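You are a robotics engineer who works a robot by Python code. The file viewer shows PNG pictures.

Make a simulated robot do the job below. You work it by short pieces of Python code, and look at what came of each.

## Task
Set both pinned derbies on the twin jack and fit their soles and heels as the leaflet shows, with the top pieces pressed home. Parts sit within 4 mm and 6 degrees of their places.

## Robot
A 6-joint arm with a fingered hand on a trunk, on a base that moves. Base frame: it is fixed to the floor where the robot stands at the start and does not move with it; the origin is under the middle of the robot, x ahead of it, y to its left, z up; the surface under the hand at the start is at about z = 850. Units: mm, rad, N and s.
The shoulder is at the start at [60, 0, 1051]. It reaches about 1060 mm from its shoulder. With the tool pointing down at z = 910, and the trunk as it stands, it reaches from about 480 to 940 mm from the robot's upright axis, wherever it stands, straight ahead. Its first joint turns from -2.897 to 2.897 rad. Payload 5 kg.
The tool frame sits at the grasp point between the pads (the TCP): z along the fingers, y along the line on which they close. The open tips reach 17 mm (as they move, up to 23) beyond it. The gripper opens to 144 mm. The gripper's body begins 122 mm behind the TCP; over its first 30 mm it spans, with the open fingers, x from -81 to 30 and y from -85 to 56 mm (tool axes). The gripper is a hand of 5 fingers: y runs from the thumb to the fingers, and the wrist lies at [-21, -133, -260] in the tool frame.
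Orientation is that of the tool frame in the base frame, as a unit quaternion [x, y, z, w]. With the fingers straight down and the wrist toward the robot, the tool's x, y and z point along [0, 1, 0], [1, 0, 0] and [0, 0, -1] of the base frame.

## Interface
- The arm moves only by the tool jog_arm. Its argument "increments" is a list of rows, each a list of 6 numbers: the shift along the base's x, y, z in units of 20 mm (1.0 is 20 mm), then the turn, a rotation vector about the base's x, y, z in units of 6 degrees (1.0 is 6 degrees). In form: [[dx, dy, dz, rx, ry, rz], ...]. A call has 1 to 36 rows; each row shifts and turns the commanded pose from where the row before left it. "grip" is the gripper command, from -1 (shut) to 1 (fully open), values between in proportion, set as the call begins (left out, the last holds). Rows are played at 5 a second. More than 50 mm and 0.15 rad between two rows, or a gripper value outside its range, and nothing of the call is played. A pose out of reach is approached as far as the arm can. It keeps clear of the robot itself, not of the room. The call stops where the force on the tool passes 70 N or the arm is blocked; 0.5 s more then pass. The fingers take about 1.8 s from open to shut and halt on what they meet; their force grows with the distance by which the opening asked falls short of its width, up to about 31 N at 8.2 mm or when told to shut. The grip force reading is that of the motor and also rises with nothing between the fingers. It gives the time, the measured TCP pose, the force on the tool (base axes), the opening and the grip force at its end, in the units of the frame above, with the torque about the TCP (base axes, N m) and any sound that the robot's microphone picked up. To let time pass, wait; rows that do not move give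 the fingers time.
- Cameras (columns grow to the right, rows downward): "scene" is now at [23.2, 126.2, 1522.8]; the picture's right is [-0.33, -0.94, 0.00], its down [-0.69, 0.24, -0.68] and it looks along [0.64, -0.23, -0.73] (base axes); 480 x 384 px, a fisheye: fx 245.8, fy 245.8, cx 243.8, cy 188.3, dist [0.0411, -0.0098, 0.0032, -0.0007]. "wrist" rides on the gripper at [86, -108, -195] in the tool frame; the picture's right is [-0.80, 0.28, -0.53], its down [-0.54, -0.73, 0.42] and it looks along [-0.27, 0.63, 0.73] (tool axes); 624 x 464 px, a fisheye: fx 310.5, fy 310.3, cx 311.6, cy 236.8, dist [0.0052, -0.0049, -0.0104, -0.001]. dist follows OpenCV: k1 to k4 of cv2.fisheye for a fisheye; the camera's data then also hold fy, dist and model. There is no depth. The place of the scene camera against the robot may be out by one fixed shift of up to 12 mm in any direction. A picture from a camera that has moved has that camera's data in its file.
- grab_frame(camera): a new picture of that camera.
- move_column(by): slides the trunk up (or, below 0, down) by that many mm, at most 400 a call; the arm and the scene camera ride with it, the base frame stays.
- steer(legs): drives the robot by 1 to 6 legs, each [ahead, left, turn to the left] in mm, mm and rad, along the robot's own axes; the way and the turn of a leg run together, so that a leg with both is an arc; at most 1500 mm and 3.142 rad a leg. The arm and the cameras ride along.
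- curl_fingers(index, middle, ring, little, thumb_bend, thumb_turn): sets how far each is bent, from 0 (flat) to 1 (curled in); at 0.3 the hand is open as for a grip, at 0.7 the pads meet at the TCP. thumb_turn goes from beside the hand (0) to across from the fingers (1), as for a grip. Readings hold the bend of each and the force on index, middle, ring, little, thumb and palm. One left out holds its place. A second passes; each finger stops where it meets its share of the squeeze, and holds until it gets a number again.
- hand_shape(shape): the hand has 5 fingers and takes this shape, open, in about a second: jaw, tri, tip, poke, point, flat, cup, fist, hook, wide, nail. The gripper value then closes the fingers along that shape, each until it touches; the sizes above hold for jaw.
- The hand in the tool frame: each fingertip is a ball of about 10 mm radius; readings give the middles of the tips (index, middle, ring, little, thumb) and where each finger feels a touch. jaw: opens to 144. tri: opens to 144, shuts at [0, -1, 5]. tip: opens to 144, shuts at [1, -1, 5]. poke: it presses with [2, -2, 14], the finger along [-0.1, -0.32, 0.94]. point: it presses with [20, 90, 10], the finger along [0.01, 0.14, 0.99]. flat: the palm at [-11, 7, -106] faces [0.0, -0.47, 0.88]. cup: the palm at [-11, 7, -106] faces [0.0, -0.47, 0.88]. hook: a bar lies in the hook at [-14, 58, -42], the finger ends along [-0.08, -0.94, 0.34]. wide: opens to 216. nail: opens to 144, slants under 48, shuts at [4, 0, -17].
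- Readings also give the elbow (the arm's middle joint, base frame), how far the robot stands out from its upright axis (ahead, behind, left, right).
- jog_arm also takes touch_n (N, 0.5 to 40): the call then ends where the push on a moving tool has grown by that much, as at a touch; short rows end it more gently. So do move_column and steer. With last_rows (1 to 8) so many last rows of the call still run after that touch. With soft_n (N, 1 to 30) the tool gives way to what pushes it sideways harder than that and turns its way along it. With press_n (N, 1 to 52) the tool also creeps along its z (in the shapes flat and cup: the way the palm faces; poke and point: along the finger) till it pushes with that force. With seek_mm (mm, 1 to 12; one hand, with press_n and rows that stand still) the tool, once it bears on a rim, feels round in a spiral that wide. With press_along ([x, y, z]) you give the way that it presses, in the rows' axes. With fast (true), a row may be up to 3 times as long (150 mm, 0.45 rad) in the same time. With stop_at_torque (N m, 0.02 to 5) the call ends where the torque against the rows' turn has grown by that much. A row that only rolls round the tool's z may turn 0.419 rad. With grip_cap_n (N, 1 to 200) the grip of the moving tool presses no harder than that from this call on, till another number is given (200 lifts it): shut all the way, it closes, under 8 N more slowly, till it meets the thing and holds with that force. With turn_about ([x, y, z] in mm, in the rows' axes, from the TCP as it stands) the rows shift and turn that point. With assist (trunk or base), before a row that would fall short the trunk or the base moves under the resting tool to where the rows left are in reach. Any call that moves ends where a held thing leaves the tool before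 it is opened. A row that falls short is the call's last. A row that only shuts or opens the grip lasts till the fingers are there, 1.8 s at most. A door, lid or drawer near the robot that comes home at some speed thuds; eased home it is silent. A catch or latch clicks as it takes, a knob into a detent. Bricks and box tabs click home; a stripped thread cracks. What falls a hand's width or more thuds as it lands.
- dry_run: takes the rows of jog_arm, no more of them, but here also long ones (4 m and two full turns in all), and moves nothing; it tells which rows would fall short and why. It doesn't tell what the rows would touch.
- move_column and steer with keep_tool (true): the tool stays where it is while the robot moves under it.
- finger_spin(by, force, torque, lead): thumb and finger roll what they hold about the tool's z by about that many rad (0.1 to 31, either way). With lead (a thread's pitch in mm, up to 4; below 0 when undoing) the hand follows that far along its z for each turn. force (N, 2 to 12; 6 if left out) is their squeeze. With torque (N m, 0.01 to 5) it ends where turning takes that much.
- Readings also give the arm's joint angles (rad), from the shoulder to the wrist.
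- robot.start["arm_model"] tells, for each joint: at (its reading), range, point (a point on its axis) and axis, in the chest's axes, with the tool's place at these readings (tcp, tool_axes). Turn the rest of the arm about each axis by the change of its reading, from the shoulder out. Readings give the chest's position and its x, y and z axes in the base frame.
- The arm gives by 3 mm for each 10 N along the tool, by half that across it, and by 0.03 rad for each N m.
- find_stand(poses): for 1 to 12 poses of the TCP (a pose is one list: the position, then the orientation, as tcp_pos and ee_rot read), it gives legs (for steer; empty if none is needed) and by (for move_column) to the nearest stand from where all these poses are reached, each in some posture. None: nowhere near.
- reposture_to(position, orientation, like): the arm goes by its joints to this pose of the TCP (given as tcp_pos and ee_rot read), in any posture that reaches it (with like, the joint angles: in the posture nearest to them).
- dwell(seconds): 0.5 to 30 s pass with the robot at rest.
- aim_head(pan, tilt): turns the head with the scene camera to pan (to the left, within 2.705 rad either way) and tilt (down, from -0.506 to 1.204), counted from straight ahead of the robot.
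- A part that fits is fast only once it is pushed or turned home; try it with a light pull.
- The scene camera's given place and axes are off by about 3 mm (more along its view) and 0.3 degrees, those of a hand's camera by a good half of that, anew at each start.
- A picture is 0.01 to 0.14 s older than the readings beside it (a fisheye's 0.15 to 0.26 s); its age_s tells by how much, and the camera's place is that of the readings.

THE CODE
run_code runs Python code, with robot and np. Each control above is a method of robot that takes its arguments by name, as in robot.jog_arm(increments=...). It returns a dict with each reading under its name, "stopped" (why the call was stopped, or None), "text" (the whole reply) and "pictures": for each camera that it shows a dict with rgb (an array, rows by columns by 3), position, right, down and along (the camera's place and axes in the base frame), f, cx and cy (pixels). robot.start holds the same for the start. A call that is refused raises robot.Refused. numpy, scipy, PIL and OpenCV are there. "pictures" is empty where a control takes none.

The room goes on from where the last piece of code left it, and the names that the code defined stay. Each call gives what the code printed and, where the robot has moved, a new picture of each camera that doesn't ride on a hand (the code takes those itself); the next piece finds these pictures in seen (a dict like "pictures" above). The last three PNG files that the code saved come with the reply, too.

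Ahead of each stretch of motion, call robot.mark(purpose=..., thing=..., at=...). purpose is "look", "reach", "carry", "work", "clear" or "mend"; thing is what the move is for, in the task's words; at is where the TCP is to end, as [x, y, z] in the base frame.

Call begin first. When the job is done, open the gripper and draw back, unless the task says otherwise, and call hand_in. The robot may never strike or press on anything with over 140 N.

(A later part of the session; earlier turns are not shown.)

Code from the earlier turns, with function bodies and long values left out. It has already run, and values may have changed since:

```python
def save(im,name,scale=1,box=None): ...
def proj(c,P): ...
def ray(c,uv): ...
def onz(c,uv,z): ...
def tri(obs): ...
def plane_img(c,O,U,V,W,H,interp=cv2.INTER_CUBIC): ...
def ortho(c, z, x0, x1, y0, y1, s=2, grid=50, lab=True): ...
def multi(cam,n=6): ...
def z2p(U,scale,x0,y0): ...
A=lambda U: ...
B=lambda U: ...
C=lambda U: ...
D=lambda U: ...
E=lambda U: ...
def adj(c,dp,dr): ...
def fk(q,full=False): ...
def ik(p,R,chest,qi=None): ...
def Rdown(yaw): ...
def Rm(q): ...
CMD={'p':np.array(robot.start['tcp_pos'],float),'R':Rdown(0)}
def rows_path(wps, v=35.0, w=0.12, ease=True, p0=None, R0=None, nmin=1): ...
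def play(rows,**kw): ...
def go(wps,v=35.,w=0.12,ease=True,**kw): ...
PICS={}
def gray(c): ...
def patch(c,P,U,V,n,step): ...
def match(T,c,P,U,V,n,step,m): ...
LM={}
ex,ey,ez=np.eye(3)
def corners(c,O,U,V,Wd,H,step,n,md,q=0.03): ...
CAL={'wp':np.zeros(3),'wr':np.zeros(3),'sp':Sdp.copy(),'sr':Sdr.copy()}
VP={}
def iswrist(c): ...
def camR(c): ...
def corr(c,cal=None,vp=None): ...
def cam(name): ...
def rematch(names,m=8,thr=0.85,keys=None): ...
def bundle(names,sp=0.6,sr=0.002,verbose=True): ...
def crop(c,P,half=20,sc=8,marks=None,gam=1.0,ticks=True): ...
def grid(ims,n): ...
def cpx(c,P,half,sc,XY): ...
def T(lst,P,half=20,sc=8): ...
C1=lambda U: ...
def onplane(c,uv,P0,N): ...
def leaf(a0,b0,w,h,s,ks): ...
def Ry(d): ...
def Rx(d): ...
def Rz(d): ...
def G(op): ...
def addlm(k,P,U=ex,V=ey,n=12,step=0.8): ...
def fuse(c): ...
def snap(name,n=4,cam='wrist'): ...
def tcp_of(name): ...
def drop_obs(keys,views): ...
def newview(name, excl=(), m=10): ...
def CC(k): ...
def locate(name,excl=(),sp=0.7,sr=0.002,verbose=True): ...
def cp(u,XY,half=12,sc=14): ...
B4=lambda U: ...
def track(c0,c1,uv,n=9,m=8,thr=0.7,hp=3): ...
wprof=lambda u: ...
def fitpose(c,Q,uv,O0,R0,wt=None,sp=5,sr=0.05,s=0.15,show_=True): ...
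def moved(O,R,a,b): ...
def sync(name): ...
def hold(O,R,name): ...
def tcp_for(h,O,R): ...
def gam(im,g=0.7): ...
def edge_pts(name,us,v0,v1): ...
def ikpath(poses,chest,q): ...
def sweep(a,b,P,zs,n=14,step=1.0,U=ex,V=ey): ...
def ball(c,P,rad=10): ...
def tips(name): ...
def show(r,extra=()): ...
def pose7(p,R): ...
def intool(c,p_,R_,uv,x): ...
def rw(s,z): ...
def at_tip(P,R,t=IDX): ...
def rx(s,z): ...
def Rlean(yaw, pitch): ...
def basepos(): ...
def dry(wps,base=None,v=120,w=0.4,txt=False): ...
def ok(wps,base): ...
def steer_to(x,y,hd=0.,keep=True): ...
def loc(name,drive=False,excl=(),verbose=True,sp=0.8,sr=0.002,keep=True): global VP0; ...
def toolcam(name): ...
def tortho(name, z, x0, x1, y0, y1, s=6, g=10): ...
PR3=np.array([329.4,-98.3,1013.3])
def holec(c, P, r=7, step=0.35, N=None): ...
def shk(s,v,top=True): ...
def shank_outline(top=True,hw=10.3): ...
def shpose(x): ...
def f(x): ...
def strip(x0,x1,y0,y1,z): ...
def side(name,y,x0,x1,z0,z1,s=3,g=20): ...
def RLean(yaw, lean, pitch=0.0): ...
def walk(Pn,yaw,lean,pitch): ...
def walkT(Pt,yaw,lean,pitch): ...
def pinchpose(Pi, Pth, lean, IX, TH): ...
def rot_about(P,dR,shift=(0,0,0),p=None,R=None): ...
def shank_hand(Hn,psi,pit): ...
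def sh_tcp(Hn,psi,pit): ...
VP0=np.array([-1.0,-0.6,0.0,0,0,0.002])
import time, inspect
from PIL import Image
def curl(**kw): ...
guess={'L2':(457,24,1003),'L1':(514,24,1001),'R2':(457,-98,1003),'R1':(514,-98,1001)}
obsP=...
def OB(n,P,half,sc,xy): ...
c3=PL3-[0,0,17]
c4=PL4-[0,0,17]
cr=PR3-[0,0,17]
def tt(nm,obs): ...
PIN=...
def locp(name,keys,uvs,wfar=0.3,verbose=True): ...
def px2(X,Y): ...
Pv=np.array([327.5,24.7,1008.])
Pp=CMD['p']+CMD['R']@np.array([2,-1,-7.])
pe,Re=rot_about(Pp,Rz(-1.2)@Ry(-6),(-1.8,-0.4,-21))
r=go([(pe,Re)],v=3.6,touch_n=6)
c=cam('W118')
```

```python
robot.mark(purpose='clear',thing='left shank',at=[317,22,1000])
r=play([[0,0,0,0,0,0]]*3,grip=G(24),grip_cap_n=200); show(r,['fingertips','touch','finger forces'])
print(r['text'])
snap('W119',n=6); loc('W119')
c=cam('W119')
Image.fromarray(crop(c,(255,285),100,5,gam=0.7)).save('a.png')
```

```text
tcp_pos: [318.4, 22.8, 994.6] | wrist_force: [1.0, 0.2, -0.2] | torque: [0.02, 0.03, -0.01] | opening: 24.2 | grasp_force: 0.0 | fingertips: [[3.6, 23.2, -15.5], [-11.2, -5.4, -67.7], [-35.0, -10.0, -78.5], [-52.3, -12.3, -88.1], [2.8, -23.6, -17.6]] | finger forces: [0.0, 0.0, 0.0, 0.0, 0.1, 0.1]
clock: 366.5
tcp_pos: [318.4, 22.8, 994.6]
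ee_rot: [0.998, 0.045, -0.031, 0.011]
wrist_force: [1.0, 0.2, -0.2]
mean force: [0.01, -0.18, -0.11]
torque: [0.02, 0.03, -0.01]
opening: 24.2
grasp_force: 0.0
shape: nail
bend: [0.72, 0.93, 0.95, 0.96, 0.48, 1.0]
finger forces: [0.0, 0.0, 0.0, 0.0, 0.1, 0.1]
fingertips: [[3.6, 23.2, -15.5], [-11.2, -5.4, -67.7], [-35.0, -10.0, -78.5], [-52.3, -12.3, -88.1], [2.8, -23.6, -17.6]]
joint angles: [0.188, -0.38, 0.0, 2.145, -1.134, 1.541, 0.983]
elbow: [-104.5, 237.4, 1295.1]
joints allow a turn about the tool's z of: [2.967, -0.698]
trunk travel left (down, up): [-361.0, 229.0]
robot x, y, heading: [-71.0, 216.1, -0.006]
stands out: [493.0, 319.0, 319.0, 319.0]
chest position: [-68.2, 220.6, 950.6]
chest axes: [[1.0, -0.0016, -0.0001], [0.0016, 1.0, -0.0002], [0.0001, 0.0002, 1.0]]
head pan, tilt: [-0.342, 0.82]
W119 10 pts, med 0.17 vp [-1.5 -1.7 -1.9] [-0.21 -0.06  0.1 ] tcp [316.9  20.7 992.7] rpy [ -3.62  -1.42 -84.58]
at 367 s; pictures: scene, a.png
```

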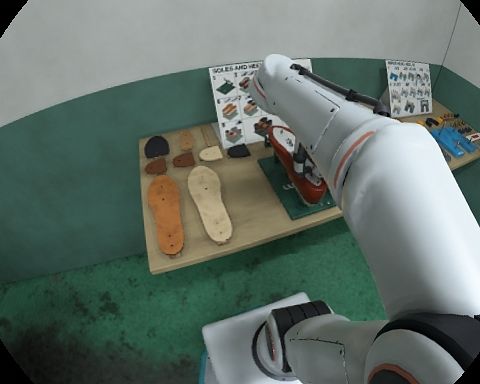

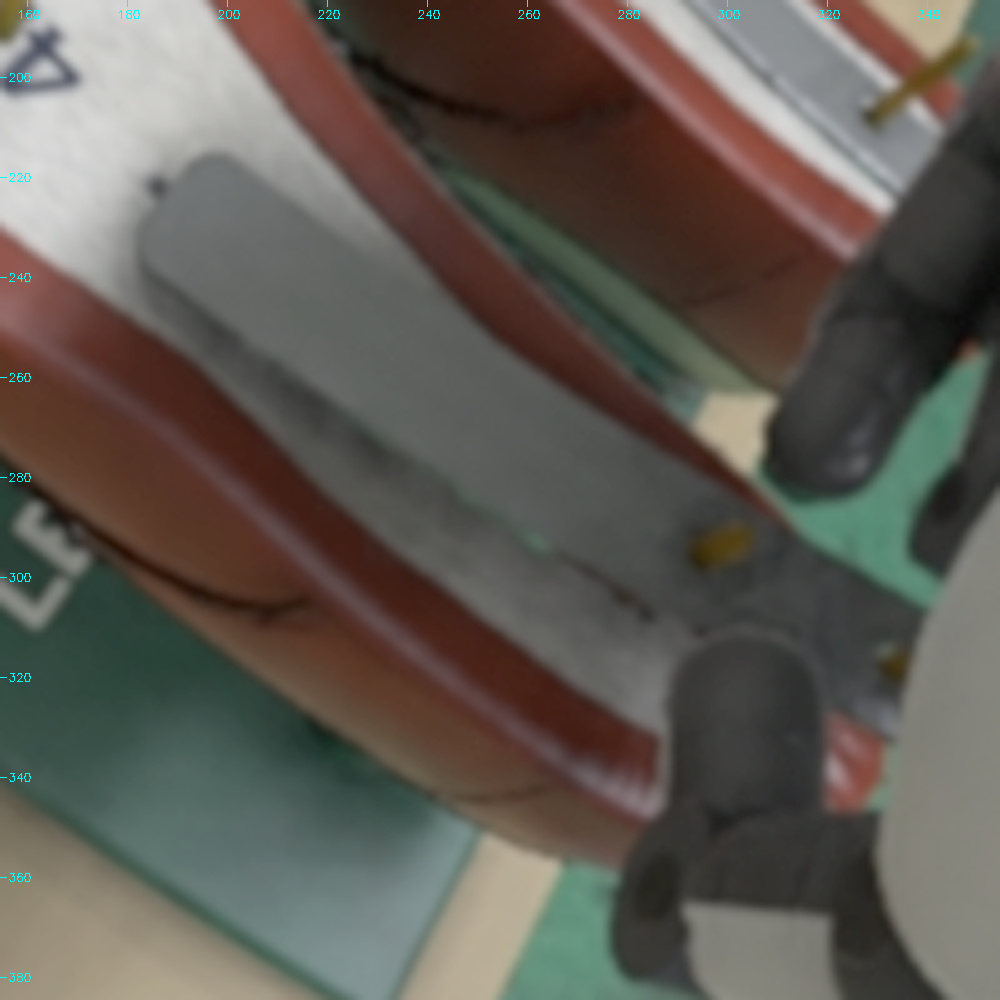

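```python
robot.mark(purpose='work',thing='left shank',at=[304,22,978])
sync('W119')
R0=RLean(-88,0,1.2)
p0=CMD['p'].copy()
r=go([(p0+[-2,0.3,8],R0),(p0+[-11,1.8,10],R0)],v=6,w=0.04); 
r=play(np.zeros((1,6)),grip=G(7)); show(r,['fingertips','touch'])
snap('W120',n=4); loc('W120')
c=cam('W120')
Image.fromarray(crop(c,(285,295),70,7,gam=0.7)).save('a.png')
print(tips('W120')[[0,4]].round(1))
```

```text
tcp_pos: [307.6, 25.1, 1006.4] | wrist_force: [-0.6, 0.4, 0.0] | torque: [0.0, 0.0, 0.02] | opening: 7.3 | grasp_force: 0.1 | fingertips: [[3.9, 13.0, -16.6], [-11.7, -6.6, -66.3], [-35.0, -10.0, -78.5], [-52.4, -11.9, -87.9], [2.5, -13.3, -18.2]]
W120 15 pts, med 0.34 vp [-3.1 -1.8 -1.6] [-0.19 -0.07  0.12] tcp [ 305.3   22.8 1004.6] rpy [  0.21  -1.1  -87.96]
[[ 309.6   10.3 1021.4]
 [ 307.3   36.6 1022.5]]
at 370 s; pictures: scene, a.png
```

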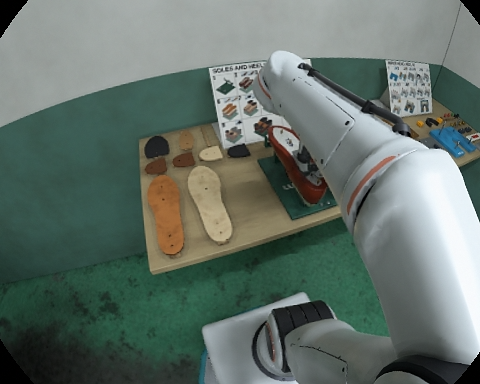

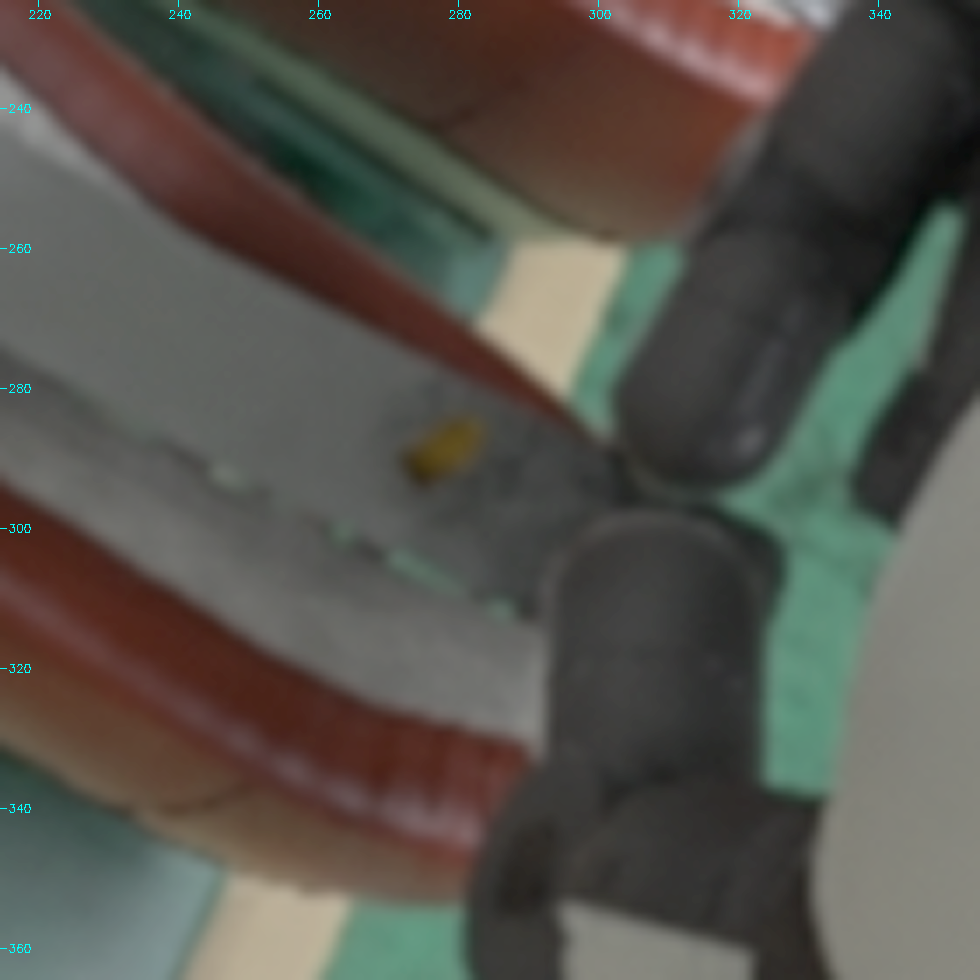

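```python
r=go([(CMD['p']+[0,0.3,-32],CMD['R'])],v=4,touch_n=12); show(r,['fingertips','touch','finger forces'])
snap('W121',n=4); loc('W121')
c=cam('W121')
Image.fromarray(crop(c,(255,275),100,5,gam=0.7)).save('a.png')
```

```text
tcp_pos: [307.7, 25.2, 977.6] | wrist_force: [-1.0, -0.8, 5.3] | torque: [0.06, 0.0, 0.01] | opening: 6.8 | grasp_force: 0.1 | fingertips: [[5.0, 14.3, -16.2], [-13.2, -6.7, -68.2], [-35.0, -10.0, -78.5], [-51.7, -11.5, -86.8], [2.6, -15.0, -18.4]] | touch: [None, [-11.9, 3.0, -34.5], None, None, None] | finger forces: [0.0, 6.2, 0.2, 0.0, 0.1, 0.1]
W121 12 pts, med 0.36 vp [-1.3 -2.3 -1.5] [-0.07 -0.   -0.01] tcp [306.5  22.7 975.6] rpy [  0.27  -1.11 -88.  ]
at 372 s; pictures: scene, a.png
```

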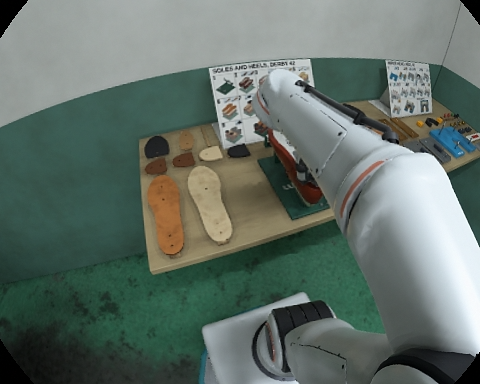

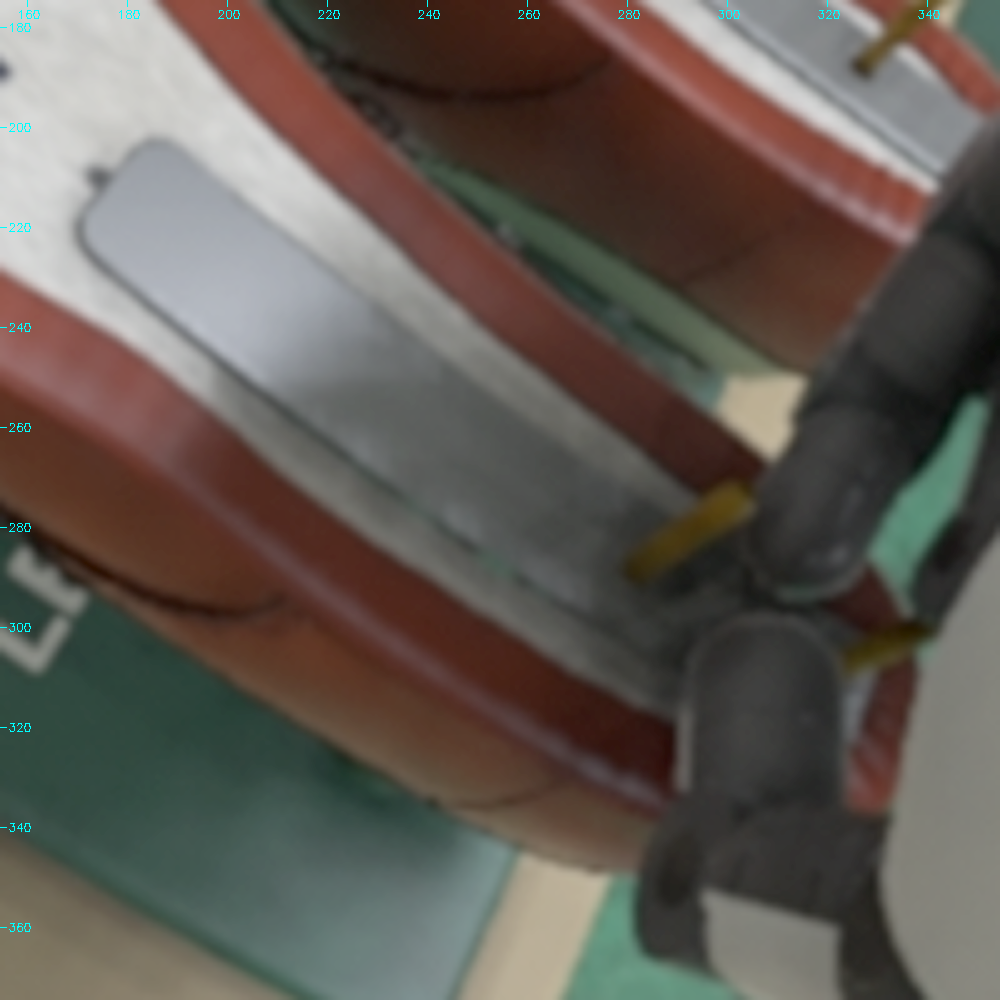

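```python
Pf=np.array([760,296,865.])
cands=[]
for k in PICS:
    if k.startswith('W'):
        c=cam(k); u=proj(c,Pf); d=Pf-c['position']
        if 40<u[0]<584 and 30<u[1]<434 and d@c['along']>0 and not (c.get('mask') is not None and c['mask'][int(u[1]),int(u[0])]):
            cands.append((k,np.linalg.norm(d).round(),c['position'].round().tolist(),u.round().tolist()))
for x in cands: print(x)
```

```text
('W0', np.float64(779.0), [355.0, -150.0, 1359.0], [83.0, 90.0])
('W1', np.float64(653.0), [380.0, 22.0, 1320.0], [41.0, 127.0])
('W24', np.float64(752.0), [675.0, -421.0, 1076.0], [376.0, 64.0])
('W25', np.float64(747.0), [652.0, -421.0, 1048.0], [397.0, 67.0])
('W26', np.float64(748.0), [652.0, -422.0, 1046.0], [397.0, 67.0])
('W27', np.float64(747.0), [652.0, -421.0, 1046.0], [397.0, 66.0])
('W28', np.float64(747.0), [653.0, -422.0, 1044.0], [398.0, 66.0])
('W29', np.float64(753.0), [652.0, -422.0, 1062.0], [392.0, 71.0])
('W43', np.float64(767.0), [644.0, -436.0, 1064.0], [406.0, 81.0])
('W44', np.float64(762.0), [645.0, -435.0, 1047.0], [411.0, 76.0])
('W45', np.float64(763.0), [645.0, -437.0, 1043.0], [412.0, 75.0])
('W46', np.float64(762.0), [645.0, -437.0, 1040.0], [411.0, 75.0])
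('W60', np.float64(601.0), [457.0, -51.0, 1251.0], [77.0, 93.0])
('W61', np.float64(660.0), [316.0, -13.0, 1244.0], [143.0, 65.0])
('W62', np.float64(692.0), [258.0, -11.0, 1229.0], [153.0, 67.0])
('W63', np.float64(705.0), [233.0, -13.0, 1217.0], [164.0, 57.0])
('W64', np.float64(700.0), [234.0, -14.0, 1207.0], [165.0, 53.0])
('W65', np.float64(692.0), [234.0, -13.0, 1192.0], [168.0, 47.0])
('W66', np.float64(679.0), [274.0, 15.0, 1247.0], [163.0, 70.0])
('W67', np.float64(420.0), [512.0, 275.0, 1203.0], [215.0, 200.0])
('W68', np.float64(304.0), [594.0, 352.0, 1113.0], [231.0, 229.0])
('W69', np.float64(204.0), [653.0, 368.0, 1023.0], [219.0, 241.0])
('W70', np.float64(187.0), [657.0, 362.0, 1007.0], [225.0, 234.0])
('W71', np.float64(187.0), [657.0, 362.0, 1007.0], [225.0, 235.0])
('W72', np.float64(186.0), [647.0, 359.0, 999.0], [206.0, 208.0])
('W73', np.float64(184.0), [609.0, 328.0, 965.0], [252.0, 163.0])
('W74', np.float64(175.0), [638.0, 360.0, 973.0], [240.0, 194.0])
('W75', np.float64(159.0), [705.0, 388.0, 983.0], [198.0, 256.0])
('W76', np.float64(158.0), [682.0, 378.0, 976.0], [207.0, 230.0])
('W77', np.float64(175.0), [646.0, 363.0, 980.0], [221.0, 214.0])
('W78', np.float64(178.0), [643.0, 359.0, 984.0], [233.0, 207.0])
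('W79', np.float64(177.0), [642.0, 361.0, 981.0], [235.0, 207.0])
('W80', np.float64(178.0), [641.0, 360.0, 981.0], [234.0, 206.0])
('W81', np.float64(179.0), [640.0, 359.0, 982.0], [235.0, 205.0])
('W82', np.float64(183.0), [632.0, 358.0, 980.0], [229.0, 205.0])
('W83', np.float64(219.0), [568.0, 322.0, 969.0], [246.0, 223.0])
('W84', np.float64(205.0), [599.0, 335.0, 986.0], [253.0, 229.0])
('W85', np.float64(193.0), [644.0, 371.0, 1000.0], [244.0, 243.0])
('W86', np.float64(212.0), [635.0, 347.0, 1029.0], [231.0, 234.0])
('W87', np.float64(205.0), [628.0, 340.0, 1016.0], [247.0, 225.0])
('W88', np.float64(206.0), [628.0, 340.0, 1016.0], [246.0, 224.0])
('W89', np.float64(221.0), [624.0, 343.0, 1032.0], [238.0, 229.0])
('W90', np.float64(201.0), [635.0, 366.0, 1006.0], [234.0, 242.0])
('W91', np.float64(193.0), [636.0, 367.0, 996.0], [245.0, 243.0])
('W92', np.float64(194.0), [635.0, 366.0, 995.0], [245.0, 243.0])
('W93', np.float64(232.0), [601.0, 381.0, 1012.0], [261.0, 237.0])
('W94', np.float64(425.0), [354.0, 306.0, 989.0], [345.0, 99.0])
at 372 s; pictures: none, as the robot has not moved
```

```python
a=ortho(cam('W68'),865,690,850,230,370,4,grid=20)
b=ortho(cam('W93'),865,690,850,230,370,4,grid=20)
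Image.fromarray(gam(np.hstack([a,b]),0.8)).save('a.png')
Image.fromarray(np.vstack([np.hstack([crop(cam(k),Pf,130,2.4,gam=0.8) for k in ks]) for ks in (['W68','W93'],['W83','W76'])])).save('b.png')
```

```text
at 372 s; pictures: a.png, b.png
```

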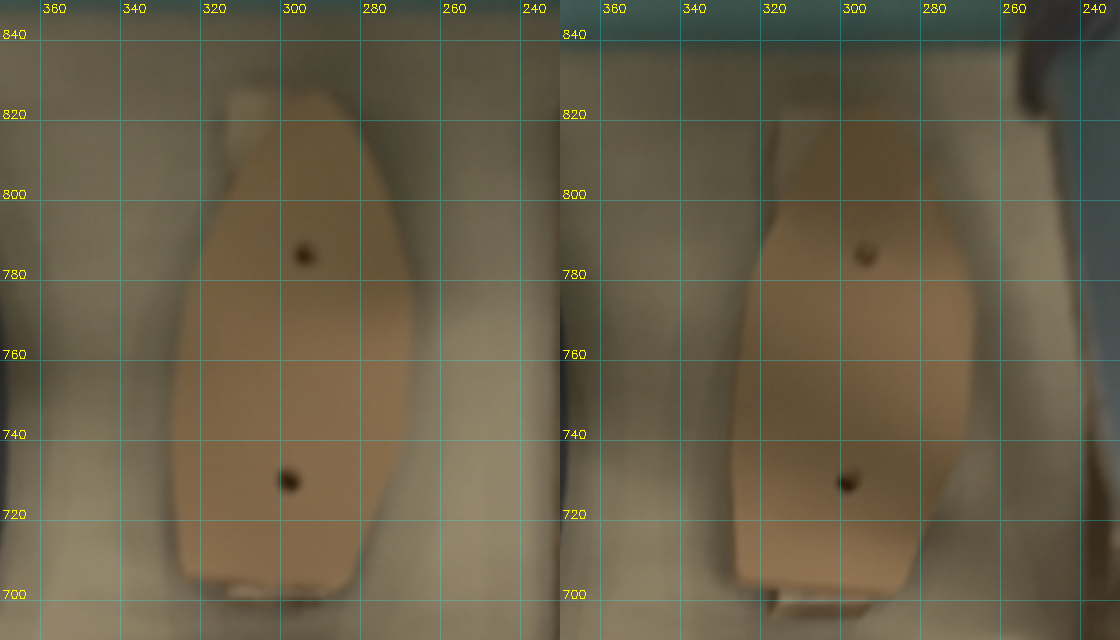

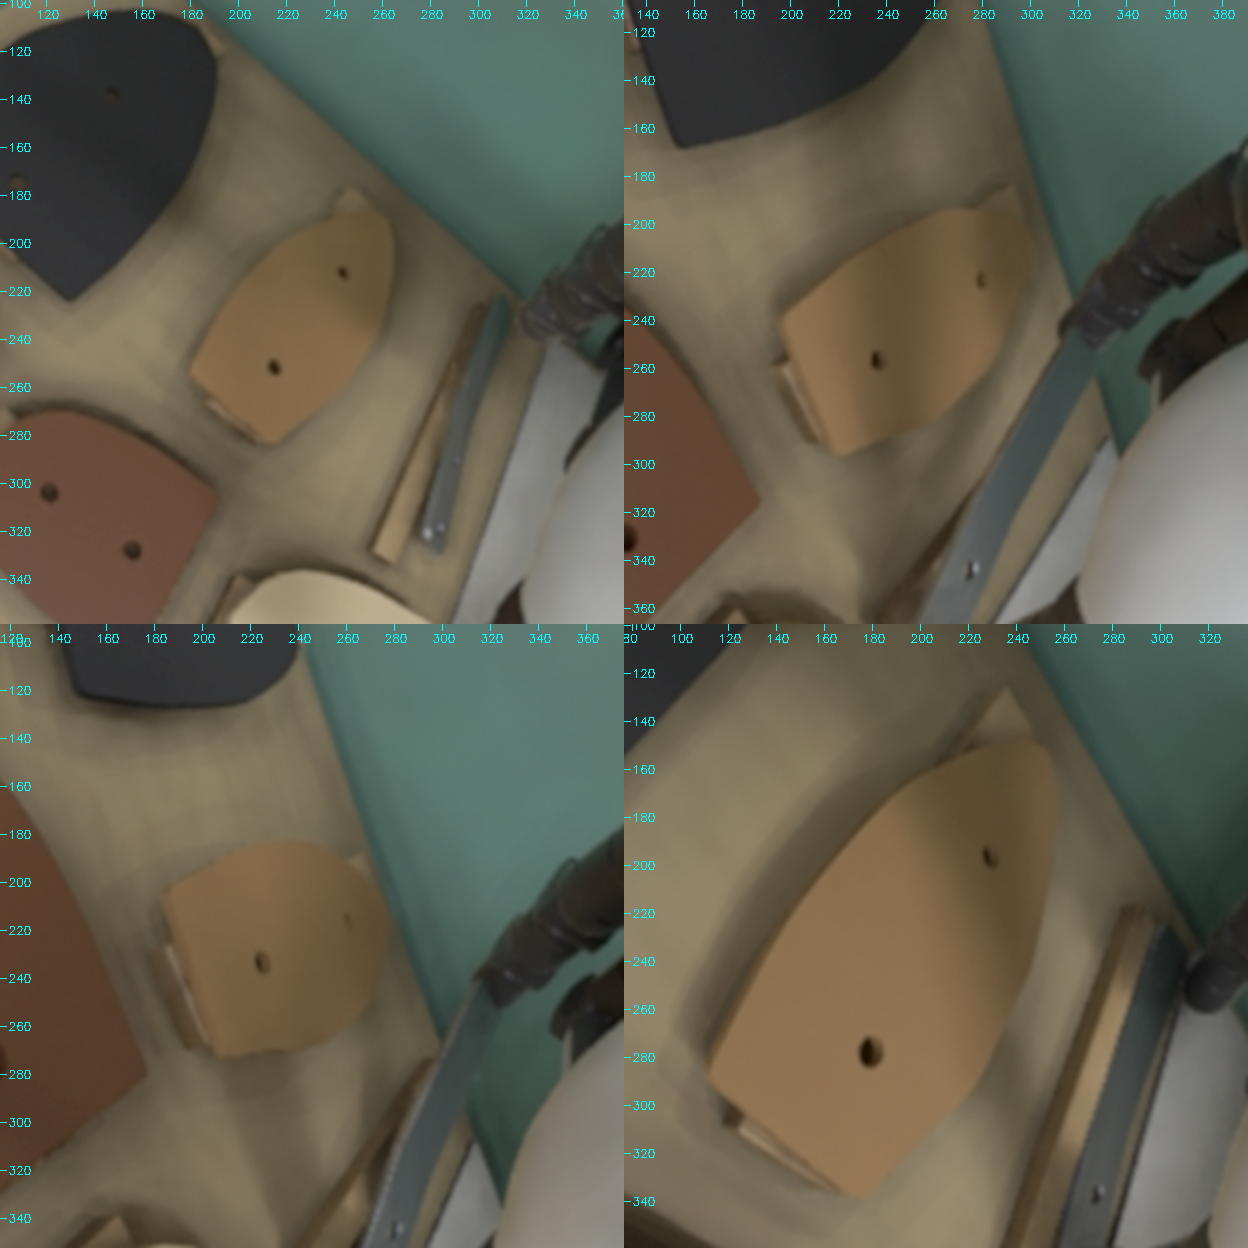

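```python
import copy
from scipy.sparse import lil_matrix
BK=dict(LM=copy.deepcopy(LM),VP=copy.deepcopy(VP),CAL=copy.deepcopy(CAL),VP0=VP0.copy())
WN=[k for k in PICS if k.startswith('W') and 'r' in PICS[k]]
print(len(WN),[k for k in PICS if k not in WN])
seg={};segs=[]
for k in WN:
    b=tuple(PICS[k]['r'].get('robot x, y, heading',(0,0,0)))
    if not segs or np.linalg.norm(np.array(b[:2])-segs[-1][:2])>3: segs.append(np.array(b))
    seg[k]=len(segs)-1
print(segs)
for i in range(len(segs)):
    ks=[k for k in WN if seg[k]==i and k in VP]
    if ks:
        v=np.array([VP[k] for k in ks]); print(i,ks[0],ks[-1],len(ks),v[:,:3].mean(0).round(1),v[:,:3].std(0).round(1),np.degrees(v[:,3:].mean(0)).round(2),np.degrees(v[:,3:].std(0)).round(2))
print([(k,sum(k in l['obs'] for l in LM.values())) for k in WN])
```

```text
122 ['S0', 'S1', 'S2', 'S3', 'S50', 'S71', 'S95']
[array([-0.4  , -1.7  , -0.003]), array([ 5.230e+01, -2.147e+02, -6.000e-03]), array([-7.100e+01,  2.162e+02, -6.000e-03])]
0 W0 W22 21 [ 0.1  0.3 -0.2] [0.6 0.7 0.8] [ 0.04 -0.01  0.  ] [0.15 0.07 0.08]
1 W23 W59 36 [-0.1  0.8 -0.3] [0.9 0.6 0.5] [ 0.06 -0.09  0.02] [0.09 0.1  0.12]
2 W60 W121 62 [-0.9 -0.5 -0.3] [1.8 1.  1. ] [-0.01  0.    0.02] [0.14 0.07 0.08]
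[('W0', 88), ('W1', 84), ('W2', 73), ('W3', 25), ('W4', 8), ('W5', 0), ('W6', 33), ('W7', 15), ('W8', 15), ('W9', 40), ('W10', 25), ('W11', 13), ('W12', 26), ('W13', 21), ('W14', 30), ('W15', 41), ('W16', 23), ('W17', 10), ('W18', 6), ('W19', 0), ('W20', 7), ('W21', 6), ('W22', 31), ('W23', 31), ('W24', 43), ('W25', 38), ('W26', 37), ('W27', 37), ('W28', 0), ('W29', 41), ('W30', 12), ('W31', 6), ('W32', 6), ('W33', 6), ('W34', 6), ('W35', 6), ('W36', 6), ('W37', 6), ('W38', 11), ('W39', 11), ('W40', 7), ('W41', 2), ('W42', 7), ('W43', 38), ('W44', 36), ('W45', 34), ('W46', 35), ('W47', 9), ('W48', 7), ('W49', 5), ('W50', 5), ('W51', 7), ('W52', 18), ('W53', 11), ('W54', 11), ('W55', 10), ('W56', 11), ('W57', 8), ('W58', 8), ('W59', 12), ('W60', 62), ('W61', 67), ('W62', 68), ('W63', 59), ('W64', 58), ('W65', 55), ('W66', 66), ('W67', 21), ('W68', 18), ('W69', 17), ('W70', 14), ('W71', 14), ('W72', 21), ('W73', 10), ('W74', 16), ('W75', 2), ('W76', 10), ('W77', 15), ('W78', 14), ('W79', 14), ('W80', 16), ('W81', 15), ('W82', 15), ('W83', 7), ('W84', 6), ('W85', 6), ('W86', 11), ('W87', 8), ('W88', 8), ('W89', 8), ('W90', 5), ('W91', 4), ('W92', 6), ('W93', 15), ('W94', 6), ('W95', 17), ('W96', 11), ('W97', 11), ('W98', 11), ('W99', 10), ('W100', 10), ('W101', 13), ('W102', 14), ('W103', 14), ('W104', 14), ('W105', 14), ('W106', 14), ('W107', 14), ('W108', 14), ('W109', 13), ('W110', 13), ('W111', 8), ('W112', 8), ('W113', 8), ('W114', 7), ('W115', 8), ('W116', 9), ('W117', 9), ('W118', 10), ('W119', 10), ('W120', 15), ('W121', 9)]
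at 372 s; pictures: none, as the robot has not moved
```

```python
from scipy.optimize._numdiff import approx_derivative,group_columns
import scipy.sparse as sps
# manual pin observations
def addobs(k,P,obs):
    LM.setdefault(k,dict(P=np.array(P,float),obs={},man=True))
    for n,uv in obs: LM[k]['obs'][n]=np.array(uv,float)
_VP=VP
def oldcam(n): return corr(PICS[n],BK['CAL'],BK['VP'].get(n))
for k,(t_,b_) in obsP.items():
    c0=np.array(guess[k])-[0,0,5]
    addobs('p'+k,PIN[k],[(n,cpx(oldcam(n),c0,14,9,xy)) for n,xy in t_])
nn=['W61','W62','W63','W66']
addobs('pL3',PIN['L3'],[(n,cpx(oldcam(n),c3,18,7,xy)) for n,xy in zip(nn,[(345,368),(618,338),(879,325),(1127,357)])])
addobs('pL4',PIN['L4'],[(n,cpx(oldcam(n),c4,18,7,xy)) for n,xy in zip(nn,[(335,635),(603,603),(863,585),(1118,617)])])
addobs('tackL',PIN['tack'],[(n,cpx(oldcam(n),c3,18,7,xy)) for n,xy in zip(nn,[(356,444),(587,470),(830,483),(1090,449)])])
addobs('pR3',PIN['R3'],[('W61',cpx(oldcam('W61'),cr,18,7,(405,909))),('W110',cpx(oldcam('W110'),PR3-[0,0,15],24,14,(425,295)))])
names=['W110','W111','W115','W120','W121']
rowsI=[]
for n in names:
    c=cam(n)
    rowsI.append(np.hstack([crop(c,PIN[k],10,9) for k in ['L2','L1','R2','R1','R3','L3']]+[crop(c,PIN['tack'],10,9)]))
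Image.fromarray(np.vstack(rowsI)).save('a.png')
```

```text
at 372 s; pictures: a.png
```

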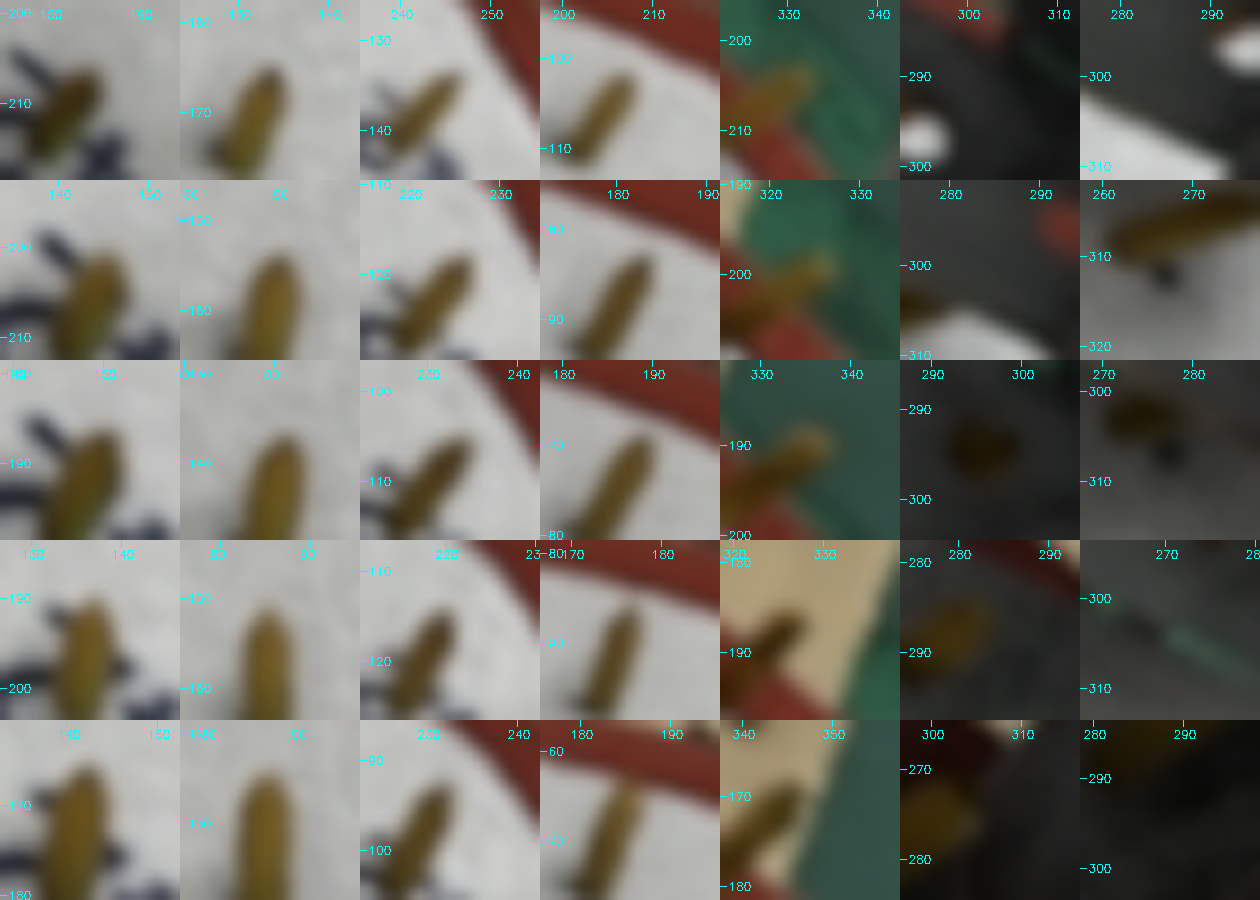

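```python
def gold(c):
    if 'gold' not in c:
        I=c['rgb'].astype(np.float32); c['gold']=(I[...,1]-I[...,2])/(I.sum(2)+25)
    return c['gold']
def pinfit(name,P,Lv=10.,m=4,c=None,dbg=False):
    # P: point 2 mm under the apex; Lv: visible length below it. returns pixel, contrast
    c=cam(name) if c is None else c; g=gold(PICS[name]); P=np.array(P,float)
    u0=proj(c,P); u1=proj(c,P-[0,0,Lv]); d=u1-u0; n=np.linalg.norm(d)
    if not(8<u0[0]<616 and 8<u0[1]<456) or (P-c['position'])@c['along']<0: return None
    sc=c['f']/np.linalg.norm(P-c['position']); R=2.0*sc
    H=int(n+R+m+6); x0,y0=int(u0[0])-H,int(u0[1])-H
    yy,xx=np.mgrid[y0:y0+2*H+1,x0:x0+2*H+1]
    okm=(xx>=0)&(xx<624)&(yy>=0)&(yy<464); xi=np.clip(xx,0,623); yi=np.clip(yy,0,463)
    gv=g[yi,xi]; okm&=~PICS[name]['mask'][yi,xi].astype(bool)
    hs=np.r_[-1.7,-1,0,1,2,np.arange(3,Lv+.1,1.)]; rs=np.interp(hs,[-1.7,0,2],[0.5,1.4,2.0])*sc
    cs=proj(c,P-hs[:,None]*ez)
    def sd(o): return np.min(np.hypot(xx[...,None]-cs[:,0]-o[0],yy[...,None]-cs[:,1]-o[1])-rs,-1)
    def score(o):
        s=sd(o); M=1/(1+np.exp(np.clip(s/0.65,-30,30)))
        al=((xx-u0[0]-o[0])*d[0]+(yy-u0[1]-o[1])*d[1])/max(n,1e-6)
        Wt=okm/(1+np.exp(np.clip((s-3)/0.5,-30,30)))/(1+np.exp(np.clip((al-max(n,R))/0.5,-30,30)))
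        if (Wt*M).sum()<0.6*(M/(1+np.exp(np.clip((al-max(n,R))/0.5,-30,30)))).sum(): return -1,0
        Mm=M-(Wt*M).sum()/Wt.sum(); gm=gv-(Wt*gv).sum()/Wt.sum()
        cv=(Wt*Mm*gm).sum(); return cv/np.sqrt((Wt*Mm**2).sum()*(Wt*gm**2).sum()+1e-12),cv/(Wt*Mm**2).sum()
    best=max(((score((a,b))[0],a,b) for a in range(-m,m+1) for b in range(-m,m+1)))
    if best[0]<0.5: return None
    from scipy.optimize import minimize
    o=minimize(lambda o:-score(o)[0],best[1:],method='Nelder-Mead',options=dict(xatol=0.03,fatol=1e-4,initial_simplex=np.array(best[1:])+np.array([[0,0],[.5,0],[0,.5]]))).x
    s=score(o); return u0+o,s[0],s[1]
PK=['L2','L1','R2','R1','R3','R4','L3','L4']
PO={}
t0=time.time()
for n in ['W22','W23','W60','W61','W62','W63','W64','W65','W66','W67','W95','W99','W107']+['W%d'%i for i in range(110,122)]:
    out=[]
    for k in PK:
        o=pinfit(n,PIN[k],9 if k[1] in '12' else 18)
        if o and o[1]>0.7 and o[2]>0.06: PO[n,k]=o[0]; out.append(f"{k}{(o[0]-proj(cam(n),PIN[k])).round(1).tolist()}{o[1]:.2f}/{o[2]:.2f}")
    print(n,' '.join(out))
print(time.time()-t0)
```

```text
W22 
W23 
W60 L2[-0.2, 0.4]0.98/0.17 L1[0.3, 0.4]0.99/0.16 R2[-0.4, 0.5]0.99/0.16 R1[-0.7, 0.3]0.99/0.15
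W61 L2[-0.1, 0.6]0.98/0.19 L1[-0.2, 0.4]0.98/0.15 R2[-0.5, 0.7]0.98/0.21 R1[-0.1, 0.4]0.98/0.16 R3[-0.6, 0.1]0.98/0.16 L3[-0.2, -0.2]0.97/0.14 L4[-0.9, 0.0]0.98/0.16
W62 L2[-0.3, 0.8]0.98/0.18 L1[-0.3, 0.6]0.98/0.14 R2[-1.7, 1.5]0.95/0.16 R3[-7.9, 2.0]0.94/0.14 R4[-3.8, 0.2]0.97/0.17 L3[0.1, -0.1]0.97/0.17 L4[0.1, 0.0]0.96/0.16
W63 L2[0.1, 0.4]0.98/0.17 L1[-0.8, 1.7]0.97/0.11 R1[-0.6, 0.9]0.96/0.11 L3[-0.0, 0.4]0.97/0.19 L4[0.2, 0.5]0.96/0.19
W64 L2[-0.6, 0.6]0.98/0.18 L1[-0.6, 0.3]0.98/0.12 R1[-0.8, 0.6]0.98/0.13 L3[-0.6, 0.1]0.95/0.19 L4[-0.3, -0.2]0.94/0.18
W65 L2[-0.6, 0.3]0.98/0.17 L1[-0.8, 0.6]0.98/0.14 R1[-0.8, 0.5]0.98/0.13 R3[-0.7, -0.3]0.98/0.22 L3[-0.9, 0.1]0.95/0.19 L4[-0.6, 0.0]0.96/0.20
W66 L2[-0.2, 0.6]0.97/0.16 L1[-0.3, 0.6]0.98/0.14 R2[-0.8, 0.9]0.99/0.17 L3[-0.1, -0.0]0.98/0.15 L4[-0.1, 0.1]0.98/0.15
W67 
W95 L2[2.3, -0.8]0.75/0.15 L1[1.7, -1.3]0.85/0.15 R2[0.9, -0.3]0.92/0.14 R1[-0.9, 0.8]0.88/0.21 R3[1.6, -0.8]0.83/0.10
W99 L2[-0.2, 0.9]0.97/0.20 L1[-1.7, 1.2]0.90/0.19 R2[-0.0, 0.3]0.96/0.17 R1[-0.2, -0.2]0.95/0.16 R3[-1.1, 0.8]0.98/0.16 R4[-1.1, 1.0]0.98/0.16
W107 L2[1.8, -0.8]0.88/0.17 L1[1.7, -2.0]0.87/0.16 R2[-0.7, 0.4]0.87/0.22 R1[-0.2, -0.5]0.80/0.15 R3[-1.1, 0.6]0.97/0.15
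W110 L2[-1.7, 0.2]0.97/0.19 L1[-1.5, 0.7]0.98/0.18 R2[-1.9, 0.1]0.98/0.14 R1[-1.7, 0.0]0.99/0.14
W111 L2[0.5, 0.6]0.99/0.21 L1[0.3, 0.8]0.99/0.20 R2[0.0, 0.8]0.98/0.16 R1[0.2, 0.3]0.98/0.15 R3[2.5, -1.8]0.91/0.13 L3[-8.8, 3.0]0.96/0.18
W112 L2[-1.4, -0.0]0.98/0.21 L1[-1.0, 0.7]0.98/0.20 R2[-2.1, 0.2]0.98/0.16 R1[-1.7, -0.1]0.98/0.15 R3[-0.9, -2.3]0.93/0.15
W113 L2[-1.4, -0.9]0.99/0.21 L1[-1.2, -0.2]0.98/0.20 R2[-2.1, -0.4]0.97/0.16 R1[-1.6, -0.7]0.98/0.16 R3[-2.1, -2.3]0.94/0.14
W114 L2[-2.0, -0.4]0.98/0.22 L1[-1.6, 0.1]0.98/0.21 R2[-2.4, -0.1]0.97/0.17 R1[-1.7, -0.6]0.98/0.16 R3[-1.9, -2.3]0.96/0.16
W115 L2[0.6, 0.8]0.98/0.22 L1[0.3, 1.1]0.98/0.21 R2[-0.4, 0.8]0.96/0.15 R1[-0.2, 0.3]0.98/0.17 R3[0.0, -0.8]0.96/0.16
W116 L2[-1.3, -0.1]0.99/0.22 L1[-0.9, 0.5]0.98/0.20 R2[-2.3, 0.2]0.97/0.15 R1[-1.9, 0.1]0.97/0.16
W117 L2[-1.6, -0.5]0.98/0.22 L1[-1.1, -0.1]0.98/0.20 R2[-2.2, -0.2]0.97/0.15 R1[-2.0, 0.1]0.97/0.15 L3[0.0, -3.5]0.75/0.15
W118 L2[-1.6, -0.1]0.99/0.22 L1[-1.1, 0.6]0.98/0.20 R2[-2.6, 0.4]0.97/0.16 R1[-1.9, -0.1]0.97/0.15 L3[-1.1, -3.2]0.80/0.17
W119 L2[-1.6, -0.1]0.99/0.22 L1[-1.1, 0.6]0.98/0.20 R2[-2.5, 0.2]0.97/0.16 R1[-2.0, 0.2]0.97/0.15 L3[-1.6, -2.7]0.81/0.17
W120 L2[-0.9, -0.6]0.99/0.21 L1[-0.5, 0.2]0.98/0.19 R2[-2.0, 0.3]0.97/0.15 R1[-1.4, -0.0]0.97/0.14 R3[-1.4, -2.2]0.89/0.13 L3[-1.1, -3.0]0.87/0.17
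W121 L2[-1.4, -1.2]0.99/0.22 L1[-0.7, -0.6]0.98/0.20 R2[-2.2, -0.2]0.97/0.16 R1[-1.5, -0.9]0.91/0.14 R3[-2.7, -1.7]0.96/0.15 L3[-3.8, -1.5]0.93/0.19
20.572555780410767
at 372 s; pictures: none, as the robot has not moved
```

```python
for k in PK: LM['p'+k]=dict(P=PIN[k].copy(),obs={},man=True)
bad={('W62','R2'),('W62','R3'),('W62','R4'),('W111','R3'),('W111','L3'),('W117','L3'),('W118','L3'),('W119','L3'),('W63','L1'),('W99','L1'),('W120','L3')}
for (n,k),uv in PO.items():
    if (n,k) not in bad and n not in('W95','W107'): LM['p'+k]['obs'][n]=uv
LM['pR4']['obs']={k:v for k,v in LM['pR4']['obs'].items()}
for n,xy in (('W111',(1163,275)),('W115',(1167,454))): LM['tackL']['obs'][n]=cpx(cam(n),PIN['tack'],10,9,xy)
SEGO={}
def bundle2(names,sp=1.2,sr=0.002,it=8,s0=0.25,anchor=None,verbose=True):
    ks=[k for k,l in LM.items() if len([n for n in l['obs'] if n in names])>=2 and not l.get('gone') and not l.get('bad')]
    ob={n:[(i,LM[k]['obs'][n]) for i,k in enumerate(ks) if n in LM[k]['obs']] for n in names}
    ob={n:(np.array([a for a,b in v],int),np.array([b for a,b in v]).reshape(-1,2)) for n,v in ob.items()}
    nv=len(names); ns=max(seg[n] for n in names)+1; o=6+6*nv; o2=o+3*ns
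    sc=np.r_[[1.7]*3,[0.003]*3,np.tile([sp]*3+[sr]*3,nv),[4.,4.,1.]*ns]
    P0=np.array([LM[k]['P'] for k in ks])
    x=np.r_[np.r_[CAL['wp'],CAL['wr'],np.concatenate([VP.get(n,np.zeros(6)) for n in names]),np.zeros(3*ns)]/sc,P0.ravel()]
    sg=np.array([seg[n] for n in names])
    def unp(x):
        y=x[:o2]*sc; cal=dict(CAL); cal.update(wp=y[:3],wr=y[3:6]); return cal,y[6:o].reshape(-1,6),y[o:].reshape(-1,3),x[o2:].reshape(-1,3)
    def f(x):
        cal,vp,so,P=unp(x); r=[(proj(corr(PICS[n],cal,v),P[ob[n][0]])-ob[n][1]).ravel() for n,v in zip(names,vp)]
        pv=np.c_[(vp[:,:3]-so[sg])/sp,vp[:,3:]/sr].ravel()
        return np.concatenate(r+[x[:6],pv,x[o:o2],((P-P0)/30).ravel()])
    mo=sum(2*len(ob[n][0]) for n in names); m=mo+o2+P0.size; S=lil_matrix((m,len(x)),dtype=int); i=0
    for j,n in enumerate(names):
        for a in ob[n][0]:
            S[i:i+2,:6]=1; S[i:i+2,6+6*j:12+6*j]=1; S[i:i+2,o2+3*a:o2+3*a+3]=1; i+=2
    for j in range(len(x)): S[i+j,j]=1
    for j in range(nv):
        for a in range(3): S[i+6+6*j+a,o+3*sg[j]+a]=1
    S=S.tocsr(); grp=group_columns(S)
    for t in range(it):
        r=f(x); J=approx_derivative(f,x,method='2-point',abs_step=1e-4,sparsity=(S,grp),f0=r)
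        e=np.repeat(np.hypot(r[:mo:2],r[1:mo:2]),2); wv=np.r_[1/s0/np.sqrt(1+(e/(2*s0))**2),np.ones(m-mo)]
        Jw=sps.diags(wv)@J; dx=np.linalg.solve((Jw.T@Jw).toarray(),-Jw.T@(wv*r)); x=x+dx
    cal,vp,so,P=unp(x); CAL.update(cal); r=f(x); e=np.hypot(r[:mo:2],r[1:mo:2])
    for n,v in zip(names,vp): VP[n]=v
    for k,Q_ in zip(ks,P): LM[k]['P']=Q_
    for j in range(ns): SEGO[j]=so[j]
    RES={};i=0
    for n in names:
        for a in ob[n][0]: RES[n,ks[a]]=e[i]; i+=1
    if verbose: print('median',np.median(e).round(3),'90%',np.quantile(e,.9).round(2),'cal',CAL['wp'].round(2),np.degrees(CAL['wr']).round(2),'seg',so.round(1).tolist(),'view sd',(vp[:,:3]-so[sg]).std(0).round(2),np.degrees(vp[:,3:].std(0)).round(2))
    return RES
NM=[k for k in WN if sum(k in l['obs'] and not l.get('gone') for l in LM.values())>=5]
t0=time.time(); RES=bundle2(NM); print(time.time()-t0)
for k in PK: print(k,LM['p'+k]['P'].round(1),len(LM['p'+k]['obs']),np.round([RES[n,'p'+k] for n in LM['p'+k]['obs'] if (n,'p'+k) in RES],1).tolist())
for k in ['Lf1','Lf2','h11','h12','Rm1','Rm2','Rm3','Rm4','Lc3','Lc4','Lb3','Lb4','Rc3','Rc4','Rb3','Rb4','Ro1','Ro2','tackL']: print(k,BK['LM'].get(k,LM[k])['P'].round(1),LM[k]['P'].round(1))
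```

```text
median 0.083 90% 0.21 cal [ 1.13 -0.31  2.91] [0.11 0.07 0.07] seg [[-0.6, 0.4, -0.1], [-0.9, 0.7, 0.1], [-0.6, 0.2, 0.1]] view sd [0.59 0.57 0.69] [0.11 0.05 0.08]
6.917261600494385
L2 [ 455.8   24.3 1002.1] 20 [0.1, 0.3, 0.2, 0.5, 0.1, 0.3, 0.2, 0.4, 0.3, 0.1, 0.1, 0.1, 0.3, 0.0, 0.1, 0.1, 0.0, 0.1, 0.1, 0.1]
L1 [ 511.9   24.5 1001.1] 18 [0.3, 0.2, 0.0, 0.2, 0.1, 0.0, 0.3, 0.2, 0.2, 0.1, 0.1, 0.1, 0.1, 0.2, 0.1, 0.1, 0.1, 0.2]
R2 [ 455.8  -97.4 1001.4] 16 [0.4, 0.1, 0.3, 0.8, 0.2, 0.1, 0.0, 0.0, 0.1, 0.1, 0.0, 0.2, 0.3, 0.1, 0.2, 0.2]
R1 [ 511.8  -97.  1000.7] 18 [0.4, 0.2, 0.6, 0.4, 0.2, 0.5, 0.1, 0.1, 0.1, 0.2, 0.2, 0.1, 0.2, 0.4, 0.2, 0.1, 0.1, 0.6]
R3 [ 329.7  -97.9 1010.5] 9 [0.7, 0.1, 1.6, 1.4, 0.3, 0.4, 0.1, 1.0, 0.6]
R4 [ 294.4  -96.6 1011.4] 1 []
L3 [ 329.7   23.5 1009.4] 7 [0.1, 0.2, 0.0, 0.1, 0.1, 0.1, 0.8]
L4 [ 296.5   23.3 1010.2] 6 [0.5, 0.1, 0.2, 0.2, 0.1, 0.1]
Lf1 [786.3 293.8 864.8] [786.9 292.6 864.1]
Lf2 [729.9 297.8 864.8] [730.7 296.5 864.2]
h11 [525.6 286.1 871.1] [527.2 284.7 870.2]
h12 [471.4 285.3 873.2] [473.  284.  872.1]
Rm1 [ 528.6 -356.3  871.1] [ 528.1 -355.3  871. ]
Rm2 [ 471.8 -356.6  873.1] [ 471.7 -354.9  873.6]
Rm3 [ 341.8 -352.   865.7] [ 345.  -355.5  862.3]
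Rm4 [ 308.8 -353.3  865.8] [ 311.7 -356.4  862.9]
Lc3 [640.9 208.7 864.6] [642.2 207.4 864. ]
Lc4 [641.1 241.8 864.7] [642.3 240.4 864.2]
Lb3 [641.3 309.1 864.8] [642.4 307.6 864.2]
Lb4 [641.3 342.2 864.7] [642.3 340.6 864.5]
Rc3 [ 643.  -322.5  865.1] [ 642.6 -322.2  864.3]
Rc4 [ 642.8 -289.5  865.2] [ 642.3 -289.2  864.3]
Rb3 [ 643.1 -422.4  864.7] [ 642.4 -421.6  864.5]
Rb4 [ 642.1 -389.3  865.1] [ 641.7 -388.8  864.5]
Ro1 [ 524.3 -486.4  873.1] [ 528.  -489.   871.3]
Ro2 [ 468.  -486.5  875.6] [ 471.9 -489.9  873.3]
tackL [324.6  23.6 977.1] [324.6  23.6 977.1]
at 372 s; pictures: none, as the robot has not moved
```

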